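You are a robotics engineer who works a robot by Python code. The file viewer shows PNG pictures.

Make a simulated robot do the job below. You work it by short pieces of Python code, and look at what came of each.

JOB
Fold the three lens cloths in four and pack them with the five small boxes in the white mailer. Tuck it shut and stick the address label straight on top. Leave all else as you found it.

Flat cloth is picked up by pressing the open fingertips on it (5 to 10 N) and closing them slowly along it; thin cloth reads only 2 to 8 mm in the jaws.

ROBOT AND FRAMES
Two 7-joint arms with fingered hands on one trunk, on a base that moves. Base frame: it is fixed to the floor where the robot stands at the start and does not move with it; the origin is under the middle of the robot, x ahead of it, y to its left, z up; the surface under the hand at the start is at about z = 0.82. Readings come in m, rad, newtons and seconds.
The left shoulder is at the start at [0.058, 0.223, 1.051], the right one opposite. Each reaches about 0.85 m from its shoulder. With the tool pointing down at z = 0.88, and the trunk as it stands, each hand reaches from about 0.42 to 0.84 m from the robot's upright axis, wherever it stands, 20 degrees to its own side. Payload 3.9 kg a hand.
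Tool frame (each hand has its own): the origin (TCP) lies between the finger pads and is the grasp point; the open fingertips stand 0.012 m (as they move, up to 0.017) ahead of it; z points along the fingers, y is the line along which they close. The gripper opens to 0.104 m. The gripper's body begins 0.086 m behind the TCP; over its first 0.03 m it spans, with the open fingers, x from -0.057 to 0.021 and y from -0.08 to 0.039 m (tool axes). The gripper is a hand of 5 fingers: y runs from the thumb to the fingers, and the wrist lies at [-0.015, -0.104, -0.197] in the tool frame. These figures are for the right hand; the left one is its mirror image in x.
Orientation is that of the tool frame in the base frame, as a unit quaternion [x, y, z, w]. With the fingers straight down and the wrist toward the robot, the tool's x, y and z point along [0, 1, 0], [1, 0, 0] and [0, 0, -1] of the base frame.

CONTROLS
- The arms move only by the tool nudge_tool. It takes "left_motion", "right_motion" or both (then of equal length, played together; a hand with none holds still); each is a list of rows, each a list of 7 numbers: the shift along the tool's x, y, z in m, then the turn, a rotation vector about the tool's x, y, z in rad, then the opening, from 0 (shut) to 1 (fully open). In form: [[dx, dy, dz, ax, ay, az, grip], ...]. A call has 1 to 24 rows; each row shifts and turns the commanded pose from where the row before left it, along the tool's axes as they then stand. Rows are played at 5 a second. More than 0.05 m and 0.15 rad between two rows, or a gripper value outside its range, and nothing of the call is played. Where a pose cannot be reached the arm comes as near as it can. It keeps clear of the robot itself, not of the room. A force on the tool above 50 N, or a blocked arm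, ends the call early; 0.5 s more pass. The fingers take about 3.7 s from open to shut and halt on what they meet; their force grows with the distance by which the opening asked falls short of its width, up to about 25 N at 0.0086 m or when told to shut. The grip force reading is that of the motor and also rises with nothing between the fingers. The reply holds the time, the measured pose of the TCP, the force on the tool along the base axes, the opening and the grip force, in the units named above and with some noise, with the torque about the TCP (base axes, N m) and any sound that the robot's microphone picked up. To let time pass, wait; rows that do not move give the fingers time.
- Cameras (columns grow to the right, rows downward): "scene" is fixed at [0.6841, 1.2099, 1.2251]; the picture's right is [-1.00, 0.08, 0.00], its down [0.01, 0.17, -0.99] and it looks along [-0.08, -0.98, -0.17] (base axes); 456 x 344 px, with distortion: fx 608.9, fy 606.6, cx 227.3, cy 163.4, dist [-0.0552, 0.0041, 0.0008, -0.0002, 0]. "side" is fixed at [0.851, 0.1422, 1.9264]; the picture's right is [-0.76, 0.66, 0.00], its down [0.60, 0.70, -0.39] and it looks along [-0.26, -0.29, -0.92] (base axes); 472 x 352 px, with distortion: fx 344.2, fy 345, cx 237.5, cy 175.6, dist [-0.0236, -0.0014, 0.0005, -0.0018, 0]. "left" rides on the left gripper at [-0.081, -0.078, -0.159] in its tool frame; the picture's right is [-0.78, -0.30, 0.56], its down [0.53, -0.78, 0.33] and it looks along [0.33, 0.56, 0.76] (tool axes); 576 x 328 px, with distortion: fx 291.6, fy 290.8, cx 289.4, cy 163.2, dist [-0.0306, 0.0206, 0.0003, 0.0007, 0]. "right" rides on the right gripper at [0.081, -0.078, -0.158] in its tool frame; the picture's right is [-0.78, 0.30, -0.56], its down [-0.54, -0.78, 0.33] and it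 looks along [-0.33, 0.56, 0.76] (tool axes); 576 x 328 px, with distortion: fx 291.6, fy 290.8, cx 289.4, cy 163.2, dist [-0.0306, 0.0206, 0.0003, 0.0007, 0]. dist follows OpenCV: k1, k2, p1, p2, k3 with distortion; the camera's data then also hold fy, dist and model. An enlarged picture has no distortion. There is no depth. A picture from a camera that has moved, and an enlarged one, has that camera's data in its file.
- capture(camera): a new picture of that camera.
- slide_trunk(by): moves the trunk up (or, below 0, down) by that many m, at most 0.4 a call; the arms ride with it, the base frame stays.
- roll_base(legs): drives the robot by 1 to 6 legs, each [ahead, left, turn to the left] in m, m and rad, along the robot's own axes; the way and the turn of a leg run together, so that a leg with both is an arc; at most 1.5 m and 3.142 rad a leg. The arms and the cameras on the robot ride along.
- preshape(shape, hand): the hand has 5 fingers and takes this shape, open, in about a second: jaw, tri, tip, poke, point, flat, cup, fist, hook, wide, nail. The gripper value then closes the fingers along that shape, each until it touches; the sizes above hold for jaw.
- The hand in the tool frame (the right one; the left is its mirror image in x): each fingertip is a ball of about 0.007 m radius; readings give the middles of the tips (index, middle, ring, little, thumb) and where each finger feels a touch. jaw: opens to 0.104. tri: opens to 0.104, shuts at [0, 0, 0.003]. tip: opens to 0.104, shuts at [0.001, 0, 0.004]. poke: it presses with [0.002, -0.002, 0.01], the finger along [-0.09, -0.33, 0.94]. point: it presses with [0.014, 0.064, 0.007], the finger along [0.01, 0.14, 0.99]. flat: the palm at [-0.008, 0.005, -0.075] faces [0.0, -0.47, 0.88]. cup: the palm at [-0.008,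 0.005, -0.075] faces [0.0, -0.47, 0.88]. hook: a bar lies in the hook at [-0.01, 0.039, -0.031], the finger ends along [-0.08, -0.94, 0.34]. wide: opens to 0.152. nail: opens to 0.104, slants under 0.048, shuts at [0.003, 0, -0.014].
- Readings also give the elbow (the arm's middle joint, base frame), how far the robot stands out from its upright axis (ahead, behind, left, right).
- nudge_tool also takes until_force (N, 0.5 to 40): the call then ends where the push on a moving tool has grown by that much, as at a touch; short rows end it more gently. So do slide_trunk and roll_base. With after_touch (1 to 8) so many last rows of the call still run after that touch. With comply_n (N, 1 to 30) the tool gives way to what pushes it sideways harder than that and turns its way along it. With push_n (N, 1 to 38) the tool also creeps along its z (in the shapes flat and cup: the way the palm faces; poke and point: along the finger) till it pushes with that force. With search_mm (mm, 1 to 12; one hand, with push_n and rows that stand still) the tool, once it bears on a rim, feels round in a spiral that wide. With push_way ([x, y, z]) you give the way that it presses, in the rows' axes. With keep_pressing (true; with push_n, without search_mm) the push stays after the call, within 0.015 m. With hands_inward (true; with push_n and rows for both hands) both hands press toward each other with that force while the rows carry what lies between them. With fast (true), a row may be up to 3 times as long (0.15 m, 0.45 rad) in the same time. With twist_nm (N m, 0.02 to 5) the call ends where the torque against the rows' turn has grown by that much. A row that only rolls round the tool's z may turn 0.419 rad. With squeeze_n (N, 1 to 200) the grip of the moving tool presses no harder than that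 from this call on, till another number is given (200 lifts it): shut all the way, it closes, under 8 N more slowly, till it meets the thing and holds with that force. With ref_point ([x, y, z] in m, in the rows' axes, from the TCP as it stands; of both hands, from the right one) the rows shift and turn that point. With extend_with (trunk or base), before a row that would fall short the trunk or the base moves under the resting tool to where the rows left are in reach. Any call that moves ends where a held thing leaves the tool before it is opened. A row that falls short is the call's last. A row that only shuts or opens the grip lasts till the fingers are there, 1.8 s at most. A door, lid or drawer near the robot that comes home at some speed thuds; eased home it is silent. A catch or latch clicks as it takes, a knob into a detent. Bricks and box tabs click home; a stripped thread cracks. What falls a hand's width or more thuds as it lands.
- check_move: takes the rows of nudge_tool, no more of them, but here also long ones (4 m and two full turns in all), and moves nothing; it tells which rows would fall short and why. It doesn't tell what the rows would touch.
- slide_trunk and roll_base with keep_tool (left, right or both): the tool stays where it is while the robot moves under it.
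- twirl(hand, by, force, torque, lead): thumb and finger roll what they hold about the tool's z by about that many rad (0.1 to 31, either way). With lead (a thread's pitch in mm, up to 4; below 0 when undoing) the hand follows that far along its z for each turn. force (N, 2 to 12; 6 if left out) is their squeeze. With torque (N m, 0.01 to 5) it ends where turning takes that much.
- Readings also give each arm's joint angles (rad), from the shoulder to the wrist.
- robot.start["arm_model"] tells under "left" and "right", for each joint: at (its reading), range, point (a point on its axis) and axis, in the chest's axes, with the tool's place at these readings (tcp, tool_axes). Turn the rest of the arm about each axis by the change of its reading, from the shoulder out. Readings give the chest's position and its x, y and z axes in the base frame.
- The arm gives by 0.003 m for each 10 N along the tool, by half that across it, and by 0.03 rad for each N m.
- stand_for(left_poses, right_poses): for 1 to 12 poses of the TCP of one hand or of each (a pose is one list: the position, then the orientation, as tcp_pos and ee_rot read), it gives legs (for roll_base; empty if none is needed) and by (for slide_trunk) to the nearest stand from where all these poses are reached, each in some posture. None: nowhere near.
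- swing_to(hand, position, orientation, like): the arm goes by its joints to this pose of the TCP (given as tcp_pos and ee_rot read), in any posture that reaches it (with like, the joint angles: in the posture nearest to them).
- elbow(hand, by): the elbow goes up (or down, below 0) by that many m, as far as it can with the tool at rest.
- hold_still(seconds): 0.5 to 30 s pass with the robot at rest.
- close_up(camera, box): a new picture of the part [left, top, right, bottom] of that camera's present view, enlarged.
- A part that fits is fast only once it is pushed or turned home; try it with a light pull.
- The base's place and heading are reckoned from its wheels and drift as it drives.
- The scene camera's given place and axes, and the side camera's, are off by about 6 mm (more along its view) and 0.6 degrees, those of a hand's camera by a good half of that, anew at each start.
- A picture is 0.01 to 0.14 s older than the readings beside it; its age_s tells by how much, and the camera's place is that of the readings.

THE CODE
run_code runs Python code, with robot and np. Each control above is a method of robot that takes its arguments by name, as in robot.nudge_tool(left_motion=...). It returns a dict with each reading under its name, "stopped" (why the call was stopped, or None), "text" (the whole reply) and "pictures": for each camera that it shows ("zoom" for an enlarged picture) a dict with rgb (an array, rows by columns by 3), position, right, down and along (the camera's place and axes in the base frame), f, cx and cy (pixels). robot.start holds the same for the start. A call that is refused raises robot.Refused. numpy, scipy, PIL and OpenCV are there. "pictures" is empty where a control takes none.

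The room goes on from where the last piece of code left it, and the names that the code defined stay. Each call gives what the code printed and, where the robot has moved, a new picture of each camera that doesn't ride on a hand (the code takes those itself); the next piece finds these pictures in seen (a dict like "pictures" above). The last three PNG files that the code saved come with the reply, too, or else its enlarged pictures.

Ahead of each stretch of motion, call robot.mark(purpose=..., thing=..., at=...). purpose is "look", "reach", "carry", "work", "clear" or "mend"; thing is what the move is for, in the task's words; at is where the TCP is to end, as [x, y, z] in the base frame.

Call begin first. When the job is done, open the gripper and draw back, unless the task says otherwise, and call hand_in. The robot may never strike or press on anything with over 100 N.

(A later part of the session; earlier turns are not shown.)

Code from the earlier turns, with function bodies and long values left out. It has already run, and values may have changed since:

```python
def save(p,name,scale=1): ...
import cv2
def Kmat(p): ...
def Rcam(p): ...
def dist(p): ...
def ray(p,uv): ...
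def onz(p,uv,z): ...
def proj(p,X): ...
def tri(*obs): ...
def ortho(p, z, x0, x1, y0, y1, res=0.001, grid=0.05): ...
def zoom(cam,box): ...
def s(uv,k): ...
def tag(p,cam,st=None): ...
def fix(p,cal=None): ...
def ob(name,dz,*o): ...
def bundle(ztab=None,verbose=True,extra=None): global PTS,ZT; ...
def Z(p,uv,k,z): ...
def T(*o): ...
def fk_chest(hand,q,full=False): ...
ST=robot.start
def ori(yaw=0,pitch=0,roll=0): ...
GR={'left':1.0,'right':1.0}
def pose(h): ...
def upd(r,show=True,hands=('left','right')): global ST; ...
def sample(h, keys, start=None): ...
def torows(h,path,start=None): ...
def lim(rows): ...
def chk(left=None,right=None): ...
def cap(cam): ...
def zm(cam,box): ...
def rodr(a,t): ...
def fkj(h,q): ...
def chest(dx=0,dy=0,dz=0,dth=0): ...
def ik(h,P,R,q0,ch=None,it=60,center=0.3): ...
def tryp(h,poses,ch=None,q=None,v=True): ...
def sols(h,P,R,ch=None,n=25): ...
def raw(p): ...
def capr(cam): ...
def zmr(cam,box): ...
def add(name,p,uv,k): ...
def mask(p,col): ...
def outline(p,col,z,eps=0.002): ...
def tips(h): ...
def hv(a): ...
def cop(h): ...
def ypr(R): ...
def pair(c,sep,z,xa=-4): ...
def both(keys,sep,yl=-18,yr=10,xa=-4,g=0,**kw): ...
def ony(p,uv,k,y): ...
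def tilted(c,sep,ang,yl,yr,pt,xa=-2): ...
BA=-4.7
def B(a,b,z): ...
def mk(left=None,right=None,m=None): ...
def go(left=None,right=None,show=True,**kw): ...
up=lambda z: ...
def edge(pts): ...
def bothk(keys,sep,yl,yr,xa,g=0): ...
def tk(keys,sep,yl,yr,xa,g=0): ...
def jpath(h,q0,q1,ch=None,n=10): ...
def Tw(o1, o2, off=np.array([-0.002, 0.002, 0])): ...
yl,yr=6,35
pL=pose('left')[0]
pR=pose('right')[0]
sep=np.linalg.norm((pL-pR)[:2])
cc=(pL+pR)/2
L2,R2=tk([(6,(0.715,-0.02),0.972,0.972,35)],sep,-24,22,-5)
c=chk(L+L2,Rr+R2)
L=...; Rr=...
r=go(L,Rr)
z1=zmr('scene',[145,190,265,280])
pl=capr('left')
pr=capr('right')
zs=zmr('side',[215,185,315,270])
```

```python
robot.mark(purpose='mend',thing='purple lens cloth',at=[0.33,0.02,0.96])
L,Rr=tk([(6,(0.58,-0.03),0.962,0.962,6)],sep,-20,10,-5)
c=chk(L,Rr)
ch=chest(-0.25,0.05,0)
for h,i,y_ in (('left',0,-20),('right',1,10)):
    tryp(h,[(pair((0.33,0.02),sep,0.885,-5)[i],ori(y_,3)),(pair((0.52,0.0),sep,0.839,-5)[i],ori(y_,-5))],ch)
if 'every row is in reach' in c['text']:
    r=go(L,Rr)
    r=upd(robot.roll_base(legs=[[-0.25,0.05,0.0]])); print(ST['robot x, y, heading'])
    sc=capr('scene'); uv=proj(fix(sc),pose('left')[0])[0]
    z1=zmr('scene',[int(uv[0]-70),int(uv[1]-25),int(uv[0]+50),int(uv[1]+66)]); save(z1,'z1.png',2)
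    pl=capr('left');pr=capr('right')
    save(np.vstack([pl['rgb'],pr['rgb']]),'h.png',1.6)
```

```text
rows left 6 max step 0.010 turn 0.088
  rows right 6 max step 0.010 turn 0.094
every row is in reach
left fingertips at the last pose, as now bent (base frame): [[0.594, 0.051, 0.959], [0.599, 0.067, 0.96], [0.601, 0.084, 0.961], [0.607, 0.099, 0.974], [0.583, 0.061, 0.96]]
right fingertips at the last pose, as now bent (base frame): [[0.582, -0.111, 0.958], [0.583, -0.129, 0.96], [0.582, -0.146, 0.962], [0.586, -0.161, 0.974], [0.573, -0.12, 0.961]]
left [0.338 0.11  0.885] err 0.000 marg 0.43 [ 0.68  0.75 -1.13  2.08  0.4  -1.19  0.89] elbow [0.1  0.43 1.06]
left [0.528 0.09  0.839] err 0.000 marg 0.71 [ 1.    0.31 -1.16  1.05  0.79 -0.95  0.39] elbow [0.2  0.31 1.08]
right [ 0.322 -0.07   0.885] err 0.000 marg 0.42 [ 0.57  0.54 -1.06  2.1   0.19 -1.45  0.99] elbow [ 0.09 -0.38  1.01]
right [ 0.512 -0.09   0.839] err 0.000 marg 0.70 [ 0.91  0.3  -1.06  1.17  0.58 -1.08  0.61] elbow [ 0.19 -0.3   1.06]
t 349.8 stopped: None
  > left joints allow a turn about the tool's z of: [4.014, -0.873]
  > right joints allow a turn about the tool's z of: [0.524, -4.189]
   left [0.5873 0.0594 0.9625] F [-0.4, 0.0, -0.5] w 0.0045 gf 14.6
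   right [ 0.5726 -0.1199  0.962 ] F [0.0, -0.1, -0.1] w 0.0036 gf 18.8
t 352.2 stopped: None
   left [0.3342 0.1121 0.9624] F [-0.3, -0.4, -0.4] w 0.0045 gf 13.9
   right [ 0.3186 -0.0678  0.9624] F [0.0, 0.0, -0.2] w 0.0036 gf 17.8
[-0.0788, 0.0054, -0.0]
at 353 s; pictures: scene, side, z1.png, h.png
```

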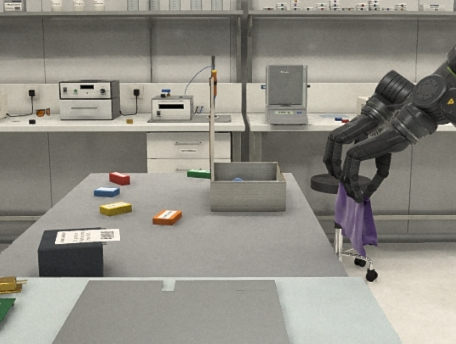

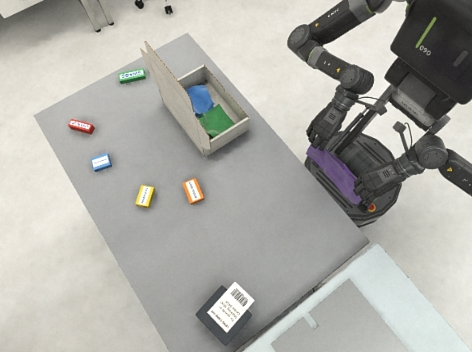

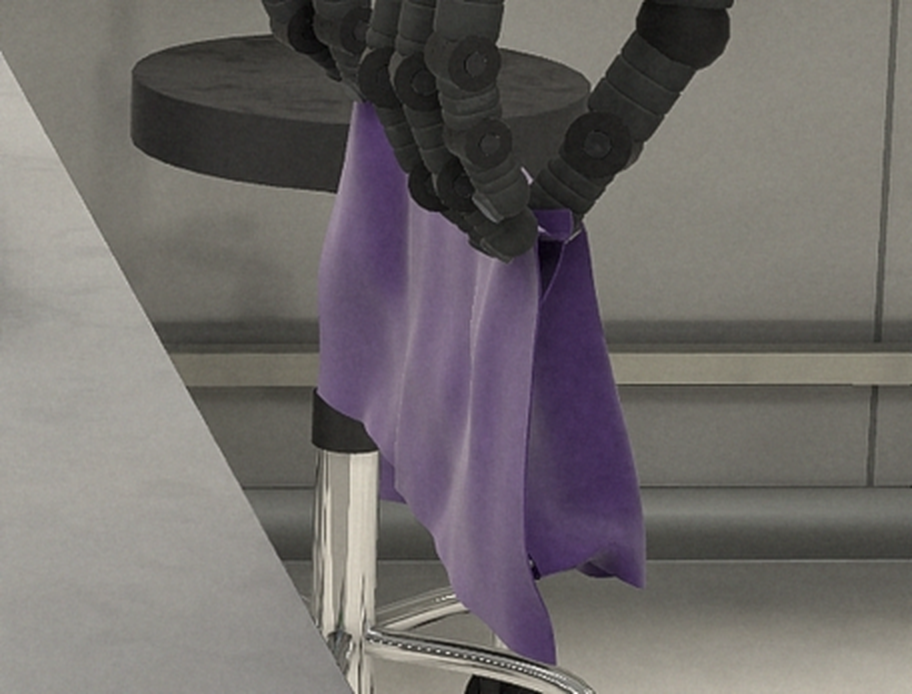

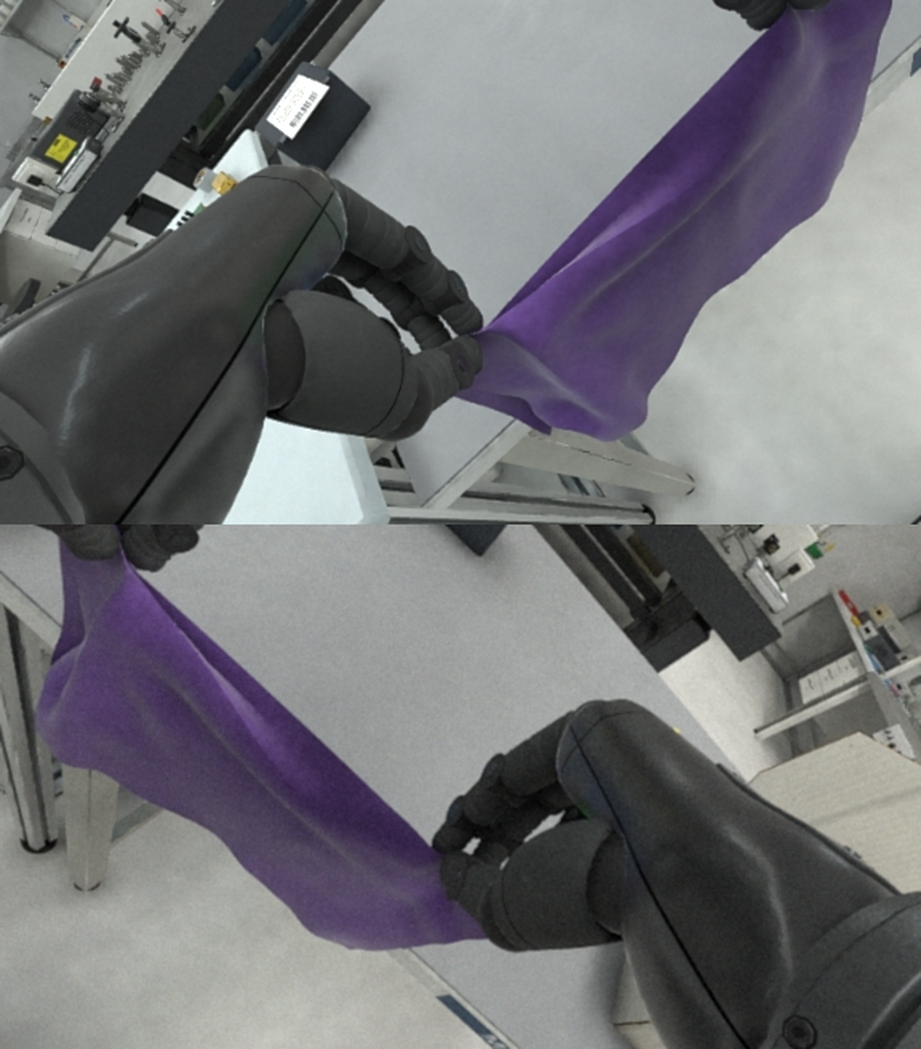

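```python
robot.mark(purpose='work',thing='purple lens cloth',at=[0.53,0.0,0.839])
L,Rr=tk([(4,(0.322,0.022),0.875,0.875,2),(2,(0.335,0.021),0.85,0.85,0),(4,(0.39,0.016),0.844,0.844,-3),(3,(0.435,0.012),0.843,0.843,-4)],sep,-14,10,-5)
c=chk(L,Rr)
if 'every row is in reach' in c['text']:
    r=go(L,Rr)
    z1=zmr('scene',[270,205,390,296]); save(z1,'z1.png',2)
    pl=capr('left');pr=capr('right')
    save(np.vstack([pl['rgb'],pr['rgb']]),'h.png',1.6)
    zs=zmr('side',[270,150,380,240]); save(zs,'z2.png',2)
```

```text
rows left 13 max step 0.027 turn 0.034
  rows right 13 max step 0.027 turn 0.019
every row is in reach
left fingertips at the last pose, as now bent (base frame): [[0.451, 0.094, 0.838], [0.454, 0.11, 0.839], [0.454, 0.127, 0.842], [0.461, 0.142, 0.854], [0.438, 0.102, 0.842]]
right fingertips at the last pose, as now bent (base frame): [[0.436, -0.069, 0.838], [0.437, -0.087, 0.839], [0.437, -0.104, 0.842], [0.443, -0.119, 0.854], [0.429, -0.078, 0.842]]
t 356.0 stopped: None
  > left joints allow a turn about the tool's z of: [1.745, -2.094]
  > right joints allow a turn about the tool's z of: [2.094, -1.92]
   left [0.4431 0.1011 0.843 ] F [-0.5, -0.1, -0.6] w 0.0045 gf 14.4
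   right [ 0.4279 -0.0777  0.8428] F [0.3, 0.0, -0.1] w 0.0036 gf 18.5
at 356 s; pictures: scene, side, z1.png, h.png, z2.png
```

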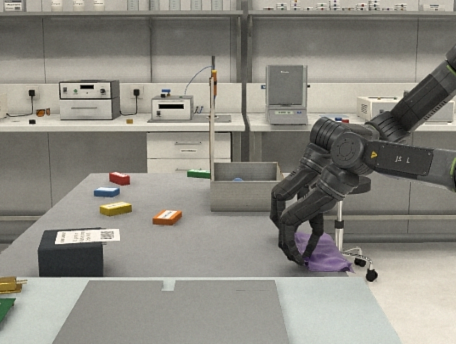

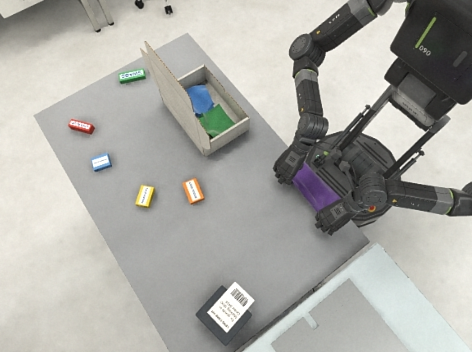

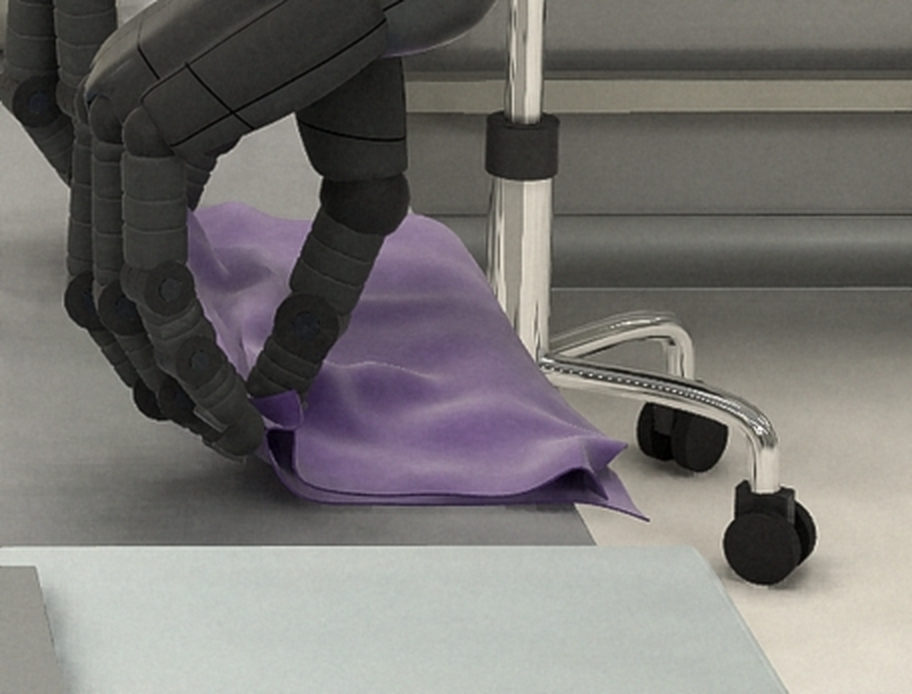

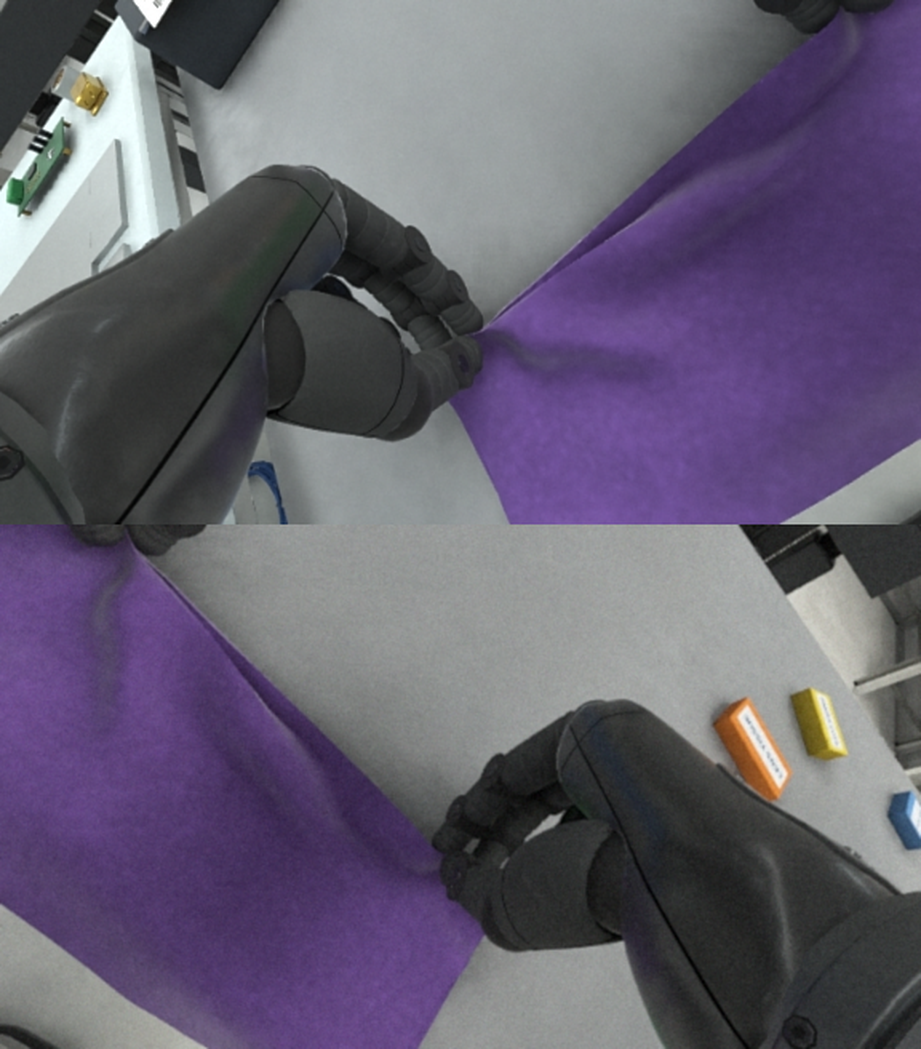

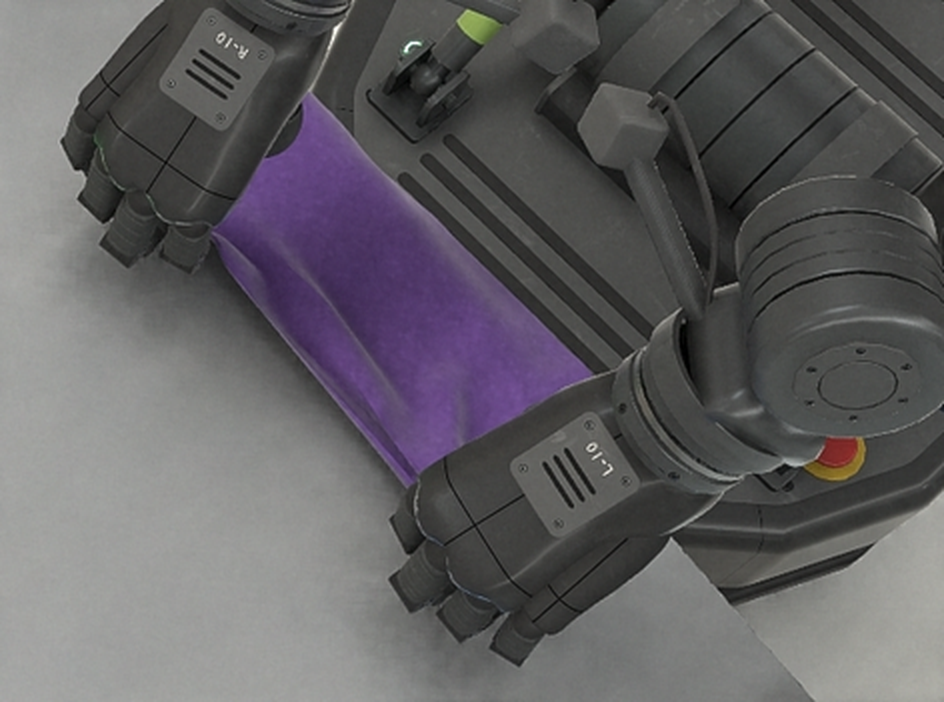

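```python
L,Rr=tk([(4,(0.497,0.006),0.838,0.838,-4)],sep,-14,10,-5)
r=go(L,Rr)
pL=pose('left')[0];pR=pose('right')[0]
robot.mark(purpose='reach',thing='purple lens cloth',at=[0.45,0.01,0.8385])
f5=hv(-5)
L=[(3,pL+up(0.003),ori(-14,0),0.2),(2,pL+0.016*f5+up(0.008),ori(-14,10),0.3),(2,pL+0.02*f5+up(0.04),ori(-16,12),0.3),(9,np.array([0.42,0.27,0.955]),ori(-40,15),0.35)]
Rr=[(3,pR+up(0.003),ori(10,0),0.2),(2,pR+0.016*f5+up(0.008),ori(10,10),0.3),(2,pR+0.02*f5+up(0.04),ori(14,12),0.3),(9,np.array([0.445,-0.015,0.90]),ori(76,4),0.72)]
c=chk(L,Rr)
if 'every row is in reach' in c['text']:
    r=go(L,Rr)
    zs=zmr('side',[255,165,355,260]); save(ortho(fix(zs),0.824,0.34,0.64,-0.17,0.22,0.0005),'o.png')
    pl=capr('left');pr=capr('right')
    save(np.vstack([pl['rgb'],pr['rgb']]),'h.png',1.6)
    save(np.hstack([ortho(fix(pl),0.824,0.34,0.60,-0.15,0.17,0.0005),ortho(fix(pr),0.824,0.34,0.60,-0.15,0.17,0.0005)]),'o2.png')
    print(ST['left_joint angles'],ST['right_joint angles'])
```

```text
t 357.9 stopped: None
  > left joints allow a turn about the tool's z of: [1.222, -1.396]
  > right joints allow a turn about the tool's z of: [1.571, -1.396]
   left [0.5053 0.0962 0.8372] F [-0.6, -0.7, -0.4] w 0.0045 gf 13.8
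   right [ 0.4894 -0.0841  0.8376] F [0.3, 0.4, -0.1] w 0.0036 gf 17.6
  rows left 16 max step 0.041 turn 0.087
  rows right 16 max step 0.020 turn 0.121
every row is in reach
left fingertips at the last pose, as now bent (base frame): [[0.423, 0.259, 0.954], [0.433, 0.272, 0.955], [0.44, 0.288, 0.956], [0.449, 0.301, 0.969], [0.416, 0.272, 0.954]]
right fingertips at the last pose, as now bent (base frame): [[0.44, -0.003, 0.897], [0.458, -0.009, 0.898], [0.472, -0.017, 0.901], [0.488, -0.02, 0.913], [0.445, -0.014, 0.9]]
t 362.1 stopped: None
  > left joints allow a turn about the tool's z of: [2.793, 0.0]
  > right joints allow a turn about the tool's z of: [3.316, -1.047]
   left [0.4204 0.2711 0.9556] F [-0.3, -0.2, -0.4] w 0.0356 gf 0.1
   right [ 0.445  -0.0143  0.8998] F [0.1, -0.1, -0.1] w 0.0727 gf 0.1
[0.852, 1.166, -1.07, 1.772, 1.478, -0.564, -0.262] [1.007, 0.384, -1.117, 1.267, 1.44, -1.014, -0.691]
at 362 s; pictures: scene, side, o.png, h.png, o2.png
```

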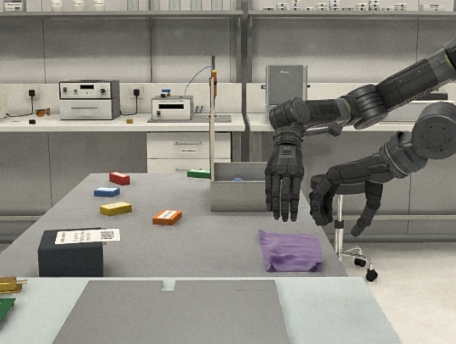

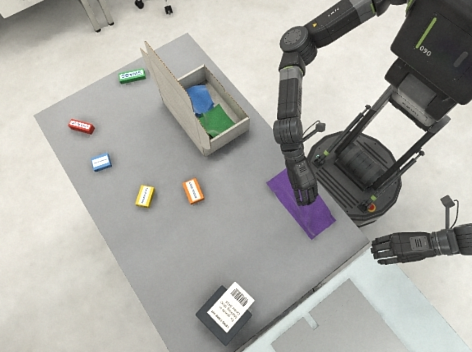

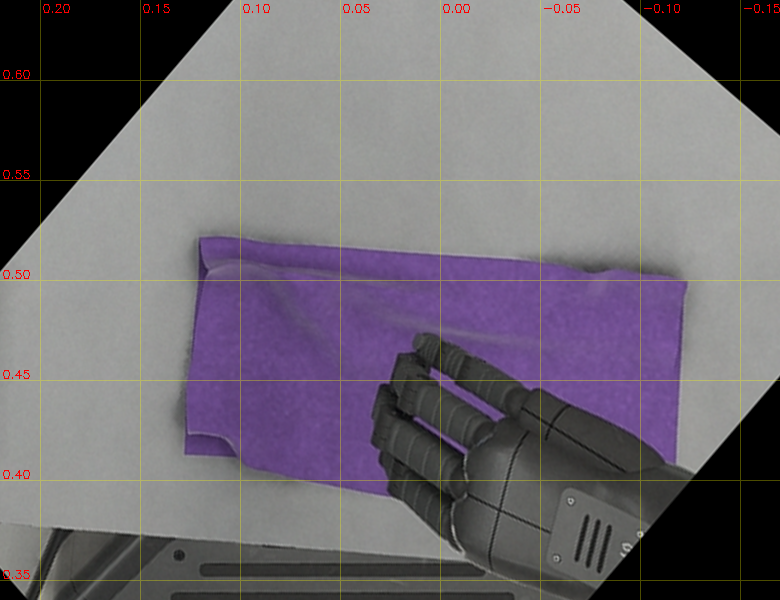

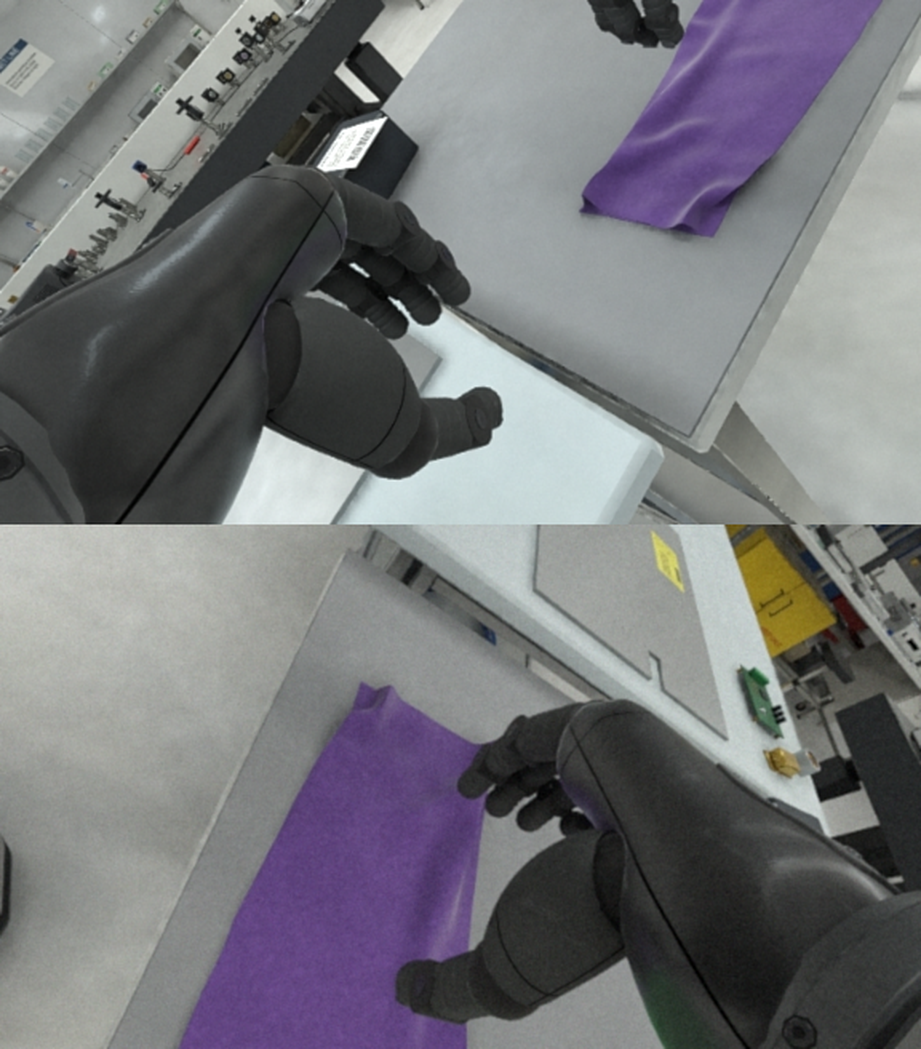

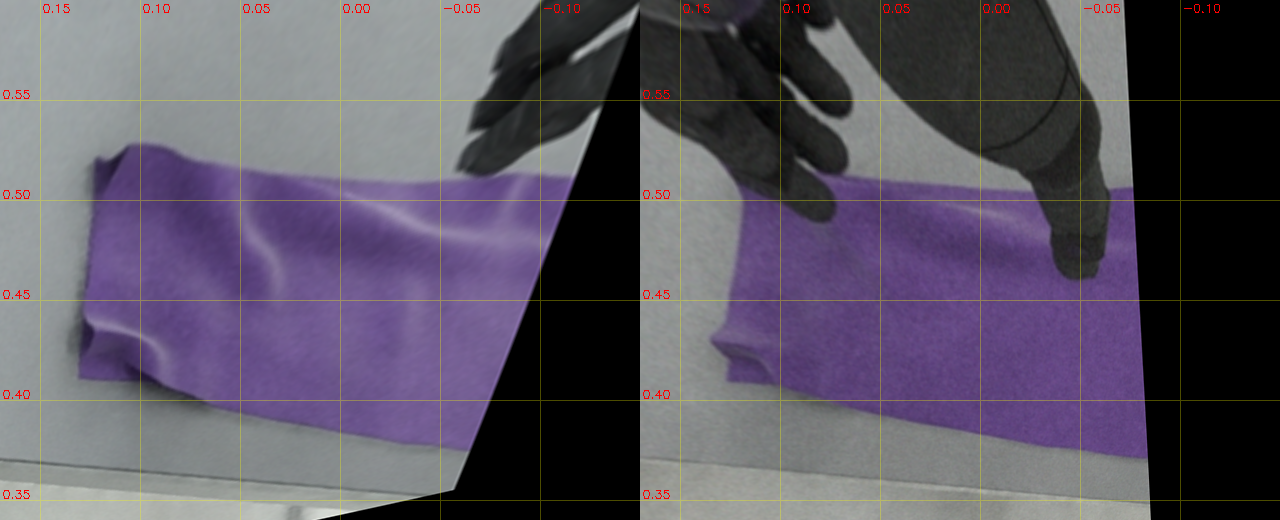

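```python
P2=np.array([0.4445,0.003,0.8385]); y2=83.5
r=go(right=[(3,P2+up(0.02),ori(y2,1.0),0.76),(2,P2,ori(y2,0.6),0.76)])
r=go(right=[(5,None,None,0.76)],push_n=8)
print(cop('right'),ypr(pose('right')[1]),ST['right_joint angles'])
```

```text
t 363.5 stopped: None
  > right joints allow a turn about the tool's z of: [2.793, -0.524]
   right [0.4435 0.003  0.839 ] F [0.1, -0.1, 0.1] w 0.0769 gf 0.0
t 364.7 stopped: None
  > right joints allow a turn about the tool's z of: [2.618, -0.524]
   right [0.4442 0.0039 0.8317] F [-1.2, -0.2, 9.0] w 0.0764 gf 0.1
   off target right [ 0.0007  0.0009 -0.0073] 0.005
[-0.0037 -0.0084  0.0119] [83.35  0.7  -0.19] [0.972, 0.225, -1.14, 0.984, 1.473, -1.025, -0.977]
at 365 s; pictures: scene, side
```

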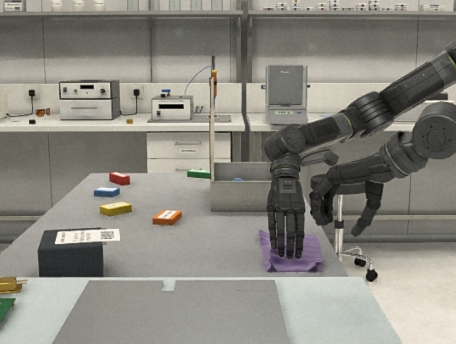

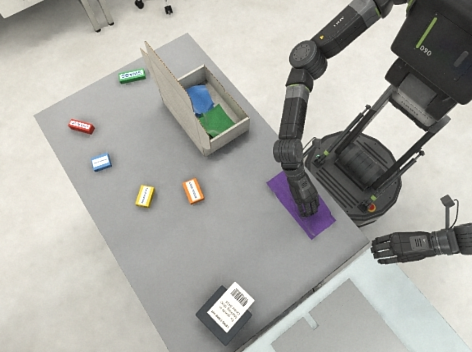

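```python
robot.mark(purpose='work',thing='purple lens cloth',at=[0.444,0.003,0.832])
r=go(right=[(11,None,ori(y2,1.3),0.22),(6,None,ori(y2,2.6),0.0),(2,None,None,0)],push_n=7.5)
print(cop('right'),ypr(pose('right')[1]),ST['right_fingertips'])
zs=zmr('side',[255,165,355,260]); save(ortho(fix(zs),0.824,0.34,0.64,-0.17,0.22,0.0005),'o.png')
z2=zmr('right',[170,140,370,300]);z4=zmr('left',[380,0,540,130]); save(np.hstack([cv2.resize(z4['rgb'],(600,488)),cv2.resize(z2['rgb'],(610,488))]),'zz.png',1.4)
z1=zmr('scene',[245,205,345,280]); save(z1,'z1.png',2)
```

```text
t 370.9 stopped: None
  > right joints allow a turn about the tool's z of: [2.793, -0.524]
   right [0.445  0.0043 0.831 ] F [0.4, 0.0, 7.7] w 0.0115 gf 17.7
[0.0061 0.0144 0.0127] [83.92  2.75  0.03] [[0.007, 0.0134, 0.0026], [-0.0111, 0.0114, 0.0032], [-0.028, 0.0087, 0.0001], [-0.0424, 0.0109, -0.0119], [0.002, -0.0028, 0.0003]]
at 371 s; pictures: scene, side, o.png, zz.png, z1.png
```

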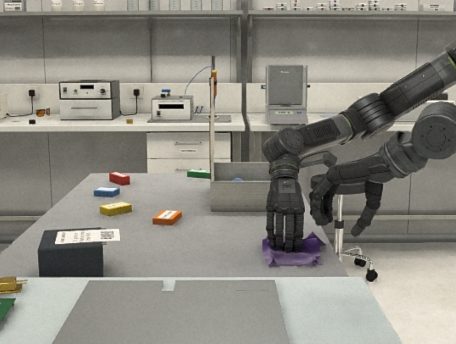

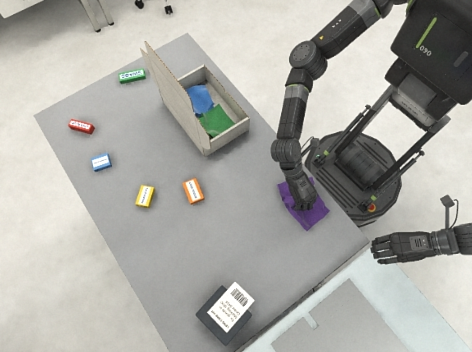

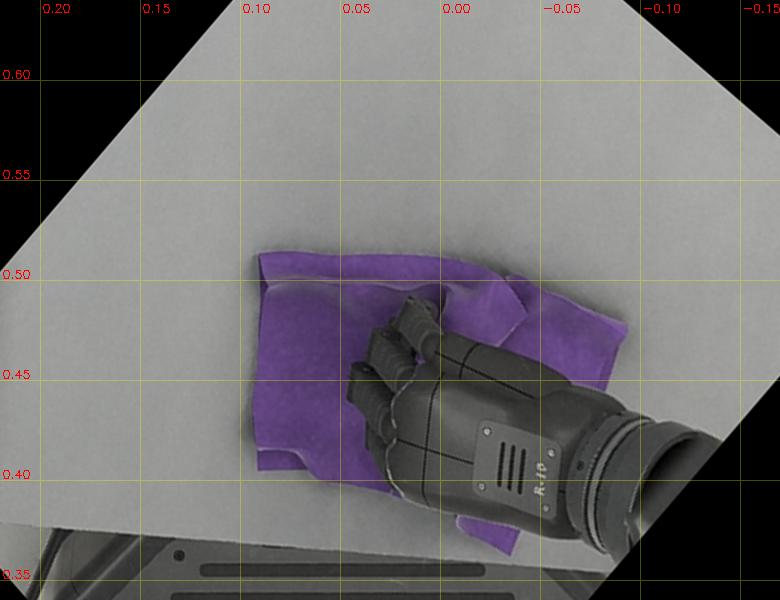

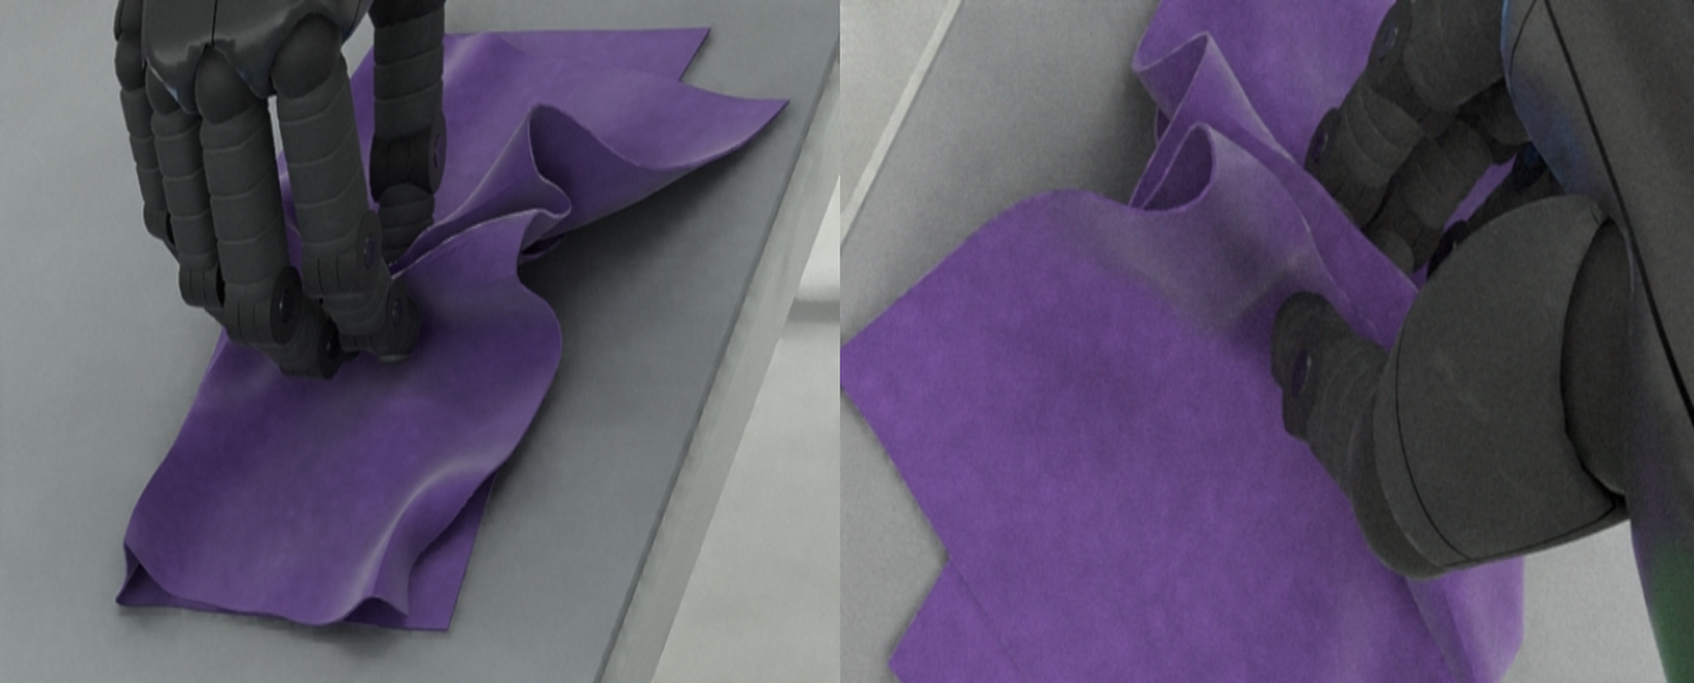

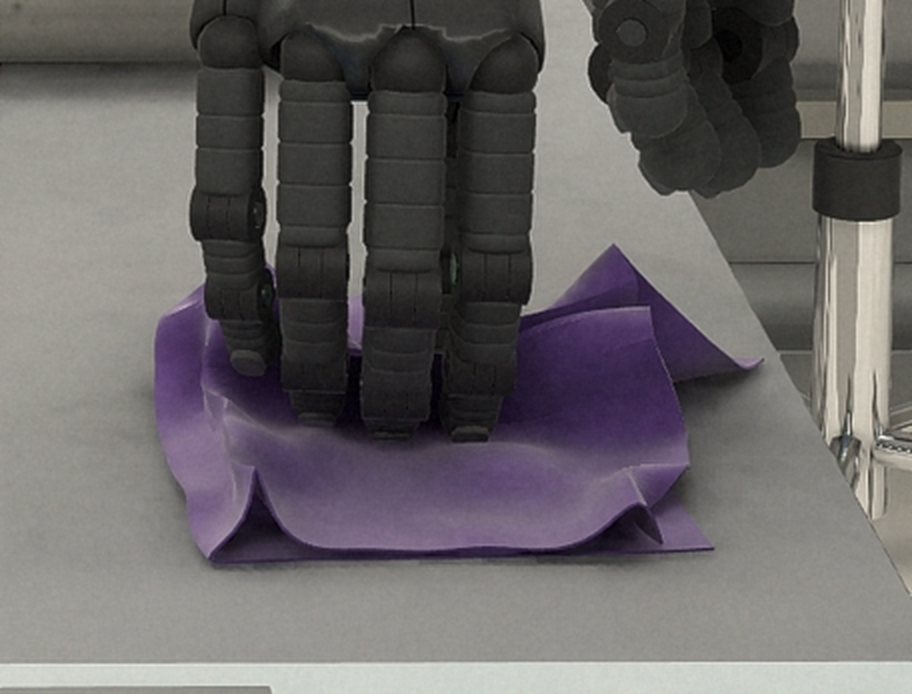

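```python
p=pose('right')[0]
r=go(right=[(2,np.r_[p[:2],0.838],ori(y2,3),0),(5,np.r_[p[:2],0.885],ori(y2,3),0)])
zs=zmr('side',[255,165,355,260]); save(ortho(fix(zs),0.824,0.34,0.64,-0.17,0.22,0.0005),'o.png')
z2=zmr('right',[140,130,370,328]);z4=zmr('left',[380,0,540,130]); save(np.hstack([cv2.resize(z4['rgb'],(600,488)),cv2.resize(z2['rgb'],(567,488))]),'zz.png',1.4)
z1=zmr('scene',[245,200,345,275]); save(z1,'z1.png',2)
```

```text
t 372.7 stopped: None
  > right joints allow a turn about the tool's z of: [2.967, -0.698]
   right [0.4437 0.0029 0.8808] F [0.1, 0.1, -0.3] w 0.0085 gf 17.9
   off target right [-0.0013 -0.0014 -0.0042] 0.005
at 373 s; pictures: scene, side, o.png, zz.png, z1.png
```

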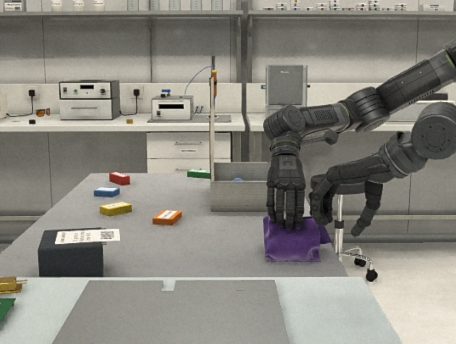

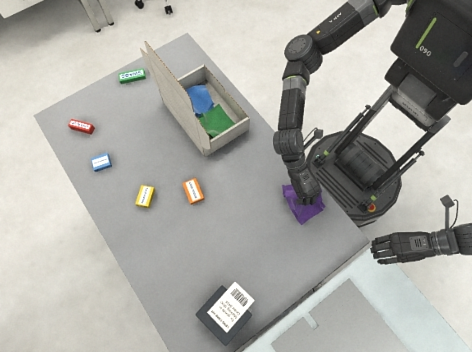

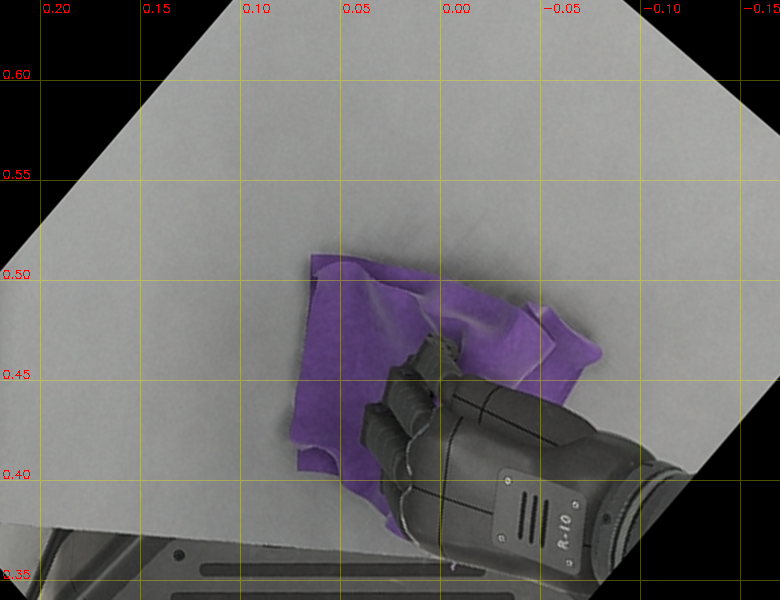

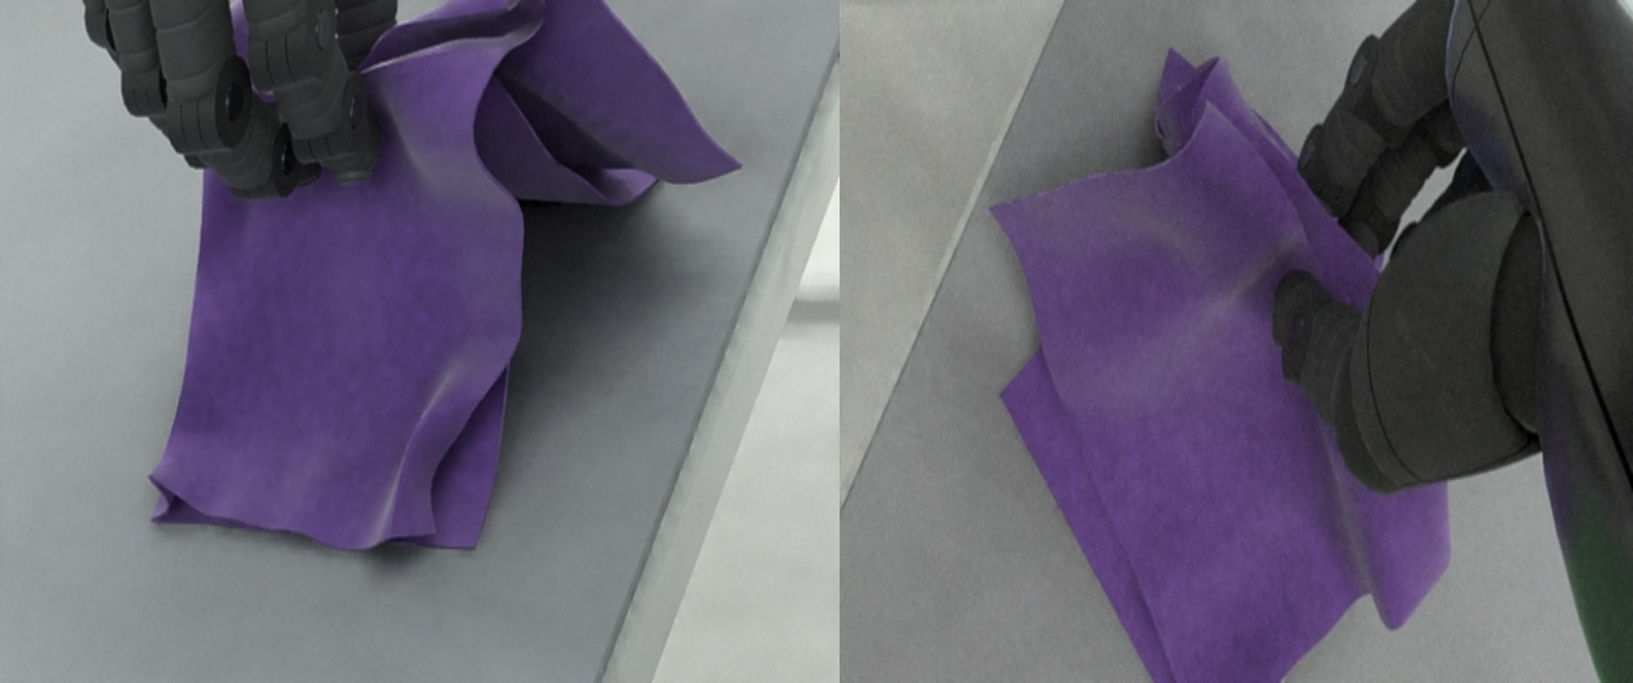

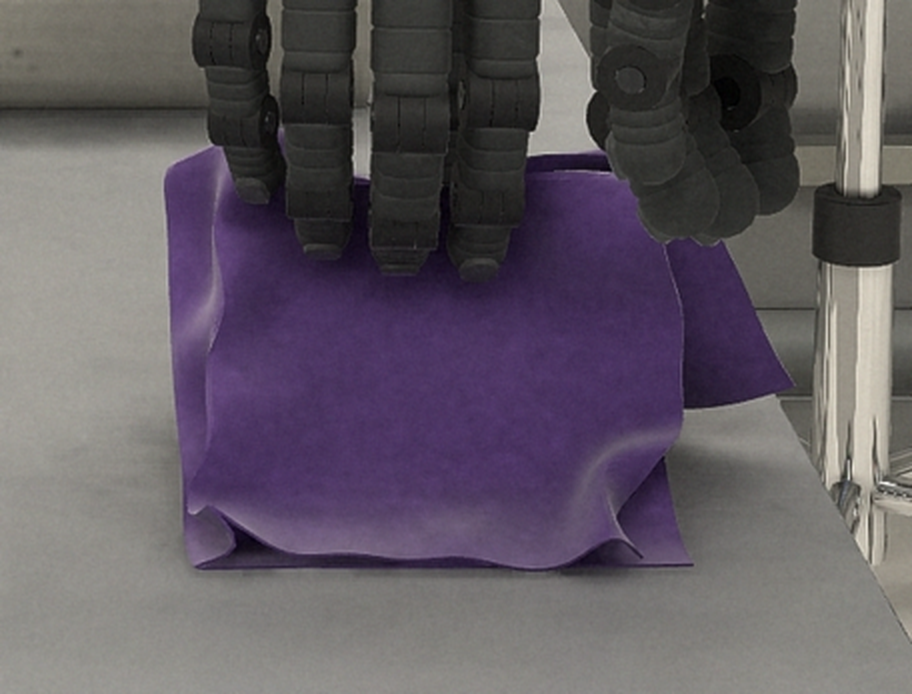

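```python
bb=0.038
path=[(4,np.array([0.435,-0.02,0.965]),ori(78,3),0),(7,np.array([0.385,-0.23,1.01]),ori(32,3),0),(5,B(-0.138,bb,1.0),ori(BA,2),0),(2,B(-0.142,bb,0.955),ori(BA,2),0)]
c=chk(right=path); print(tryp('right',[(p,R) for n,p,R,g in path]))
if 'every row is in reach' in c['text']:
    robot.mark(purpose='carry',thing='purple lens cloth',at=B(0.008,bb,0.85).round(3).tolist())
    r=go(right=path)
    print(ST['right_joint angles'])
    sc=capr('scene'); uv=proj(fix(sc),pose('right')[0])[0]
    z1=zmr('scene',[int(uv[0]-45),int(uv[1]-22),int(uv[0]+45),int(uv[1]+46)]); save(z1,'z1.png',2)
    pr=capr('right'); save(pr,'r.png',2)
    ps=capr('side'); uv=proj(fix(ps),pose('right')[0]-[0,0,0.03])[0]
    z2=zmr('side',[int(uv[0]-40),int(uv[1]-30),int(uv[0]+40),int(uv[1]+30)]); save(z2,'z2.png',2)
    print(Z(pr,(0,0),2,0.9))
```

```text
rows right 18 max step 0.051 turn 0.128
every row is in reach
right fingertips at the last pose, as now bent (base frame): [[0.364, -0.419, 0.952], [0.362, -0.435, 0.953], [0.356, -0.452, 0.955], [0.356, -0.466, 0.968], [0.348, -0.421, 0.955]]
right [ 0.435 -0.02   0.965] err 0.000 marg 0.84 [ 1.11  0.43 -1.11  1.38  1.49 -1.13 -0.61] elbow [ 0.21 -0.34  1.12]
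right [ 0.385 -0.23   1.01 ] err 0.000 marg 0.53 [ 0.97  1.1  -0.99  1.99  1.17 -1.02  0.27] elbow [ 0.07 -0.5   1.17]
right [ 0.354 -0.424  1.   ] err 0.000 marg 0.54 [ 0.75  1.5  -0.9   1.98  1.04 -0.89  0.72] elbow [-0.04 -0.54  1.23]
right [ 0.35  -0.423  0.955] err 0.000 marg 0.56 [ 0.65  1.48 -0.93  1.95  0.92 -0.79  0.79] elbow [-0.03 -0.54  1.22]
(np.float64(0.0), np.float64(0.53))
t 378.4 stopped: None
  > right joints allow a turn about the tool's z of: [2.443, -3.316]
   right [ 0.3501 -0.4229  0.9559] F [0.2, -0.2, -0.1] w 0.008 gf 18.5
[0.642, 1.466, -0.908, 1.951, 0.922, -0.817, 0.777]
[ 0.425  -0.2037  0.9   ]
at 379 s; pictures: scene, side, z1.png, r.png, z2.png
```

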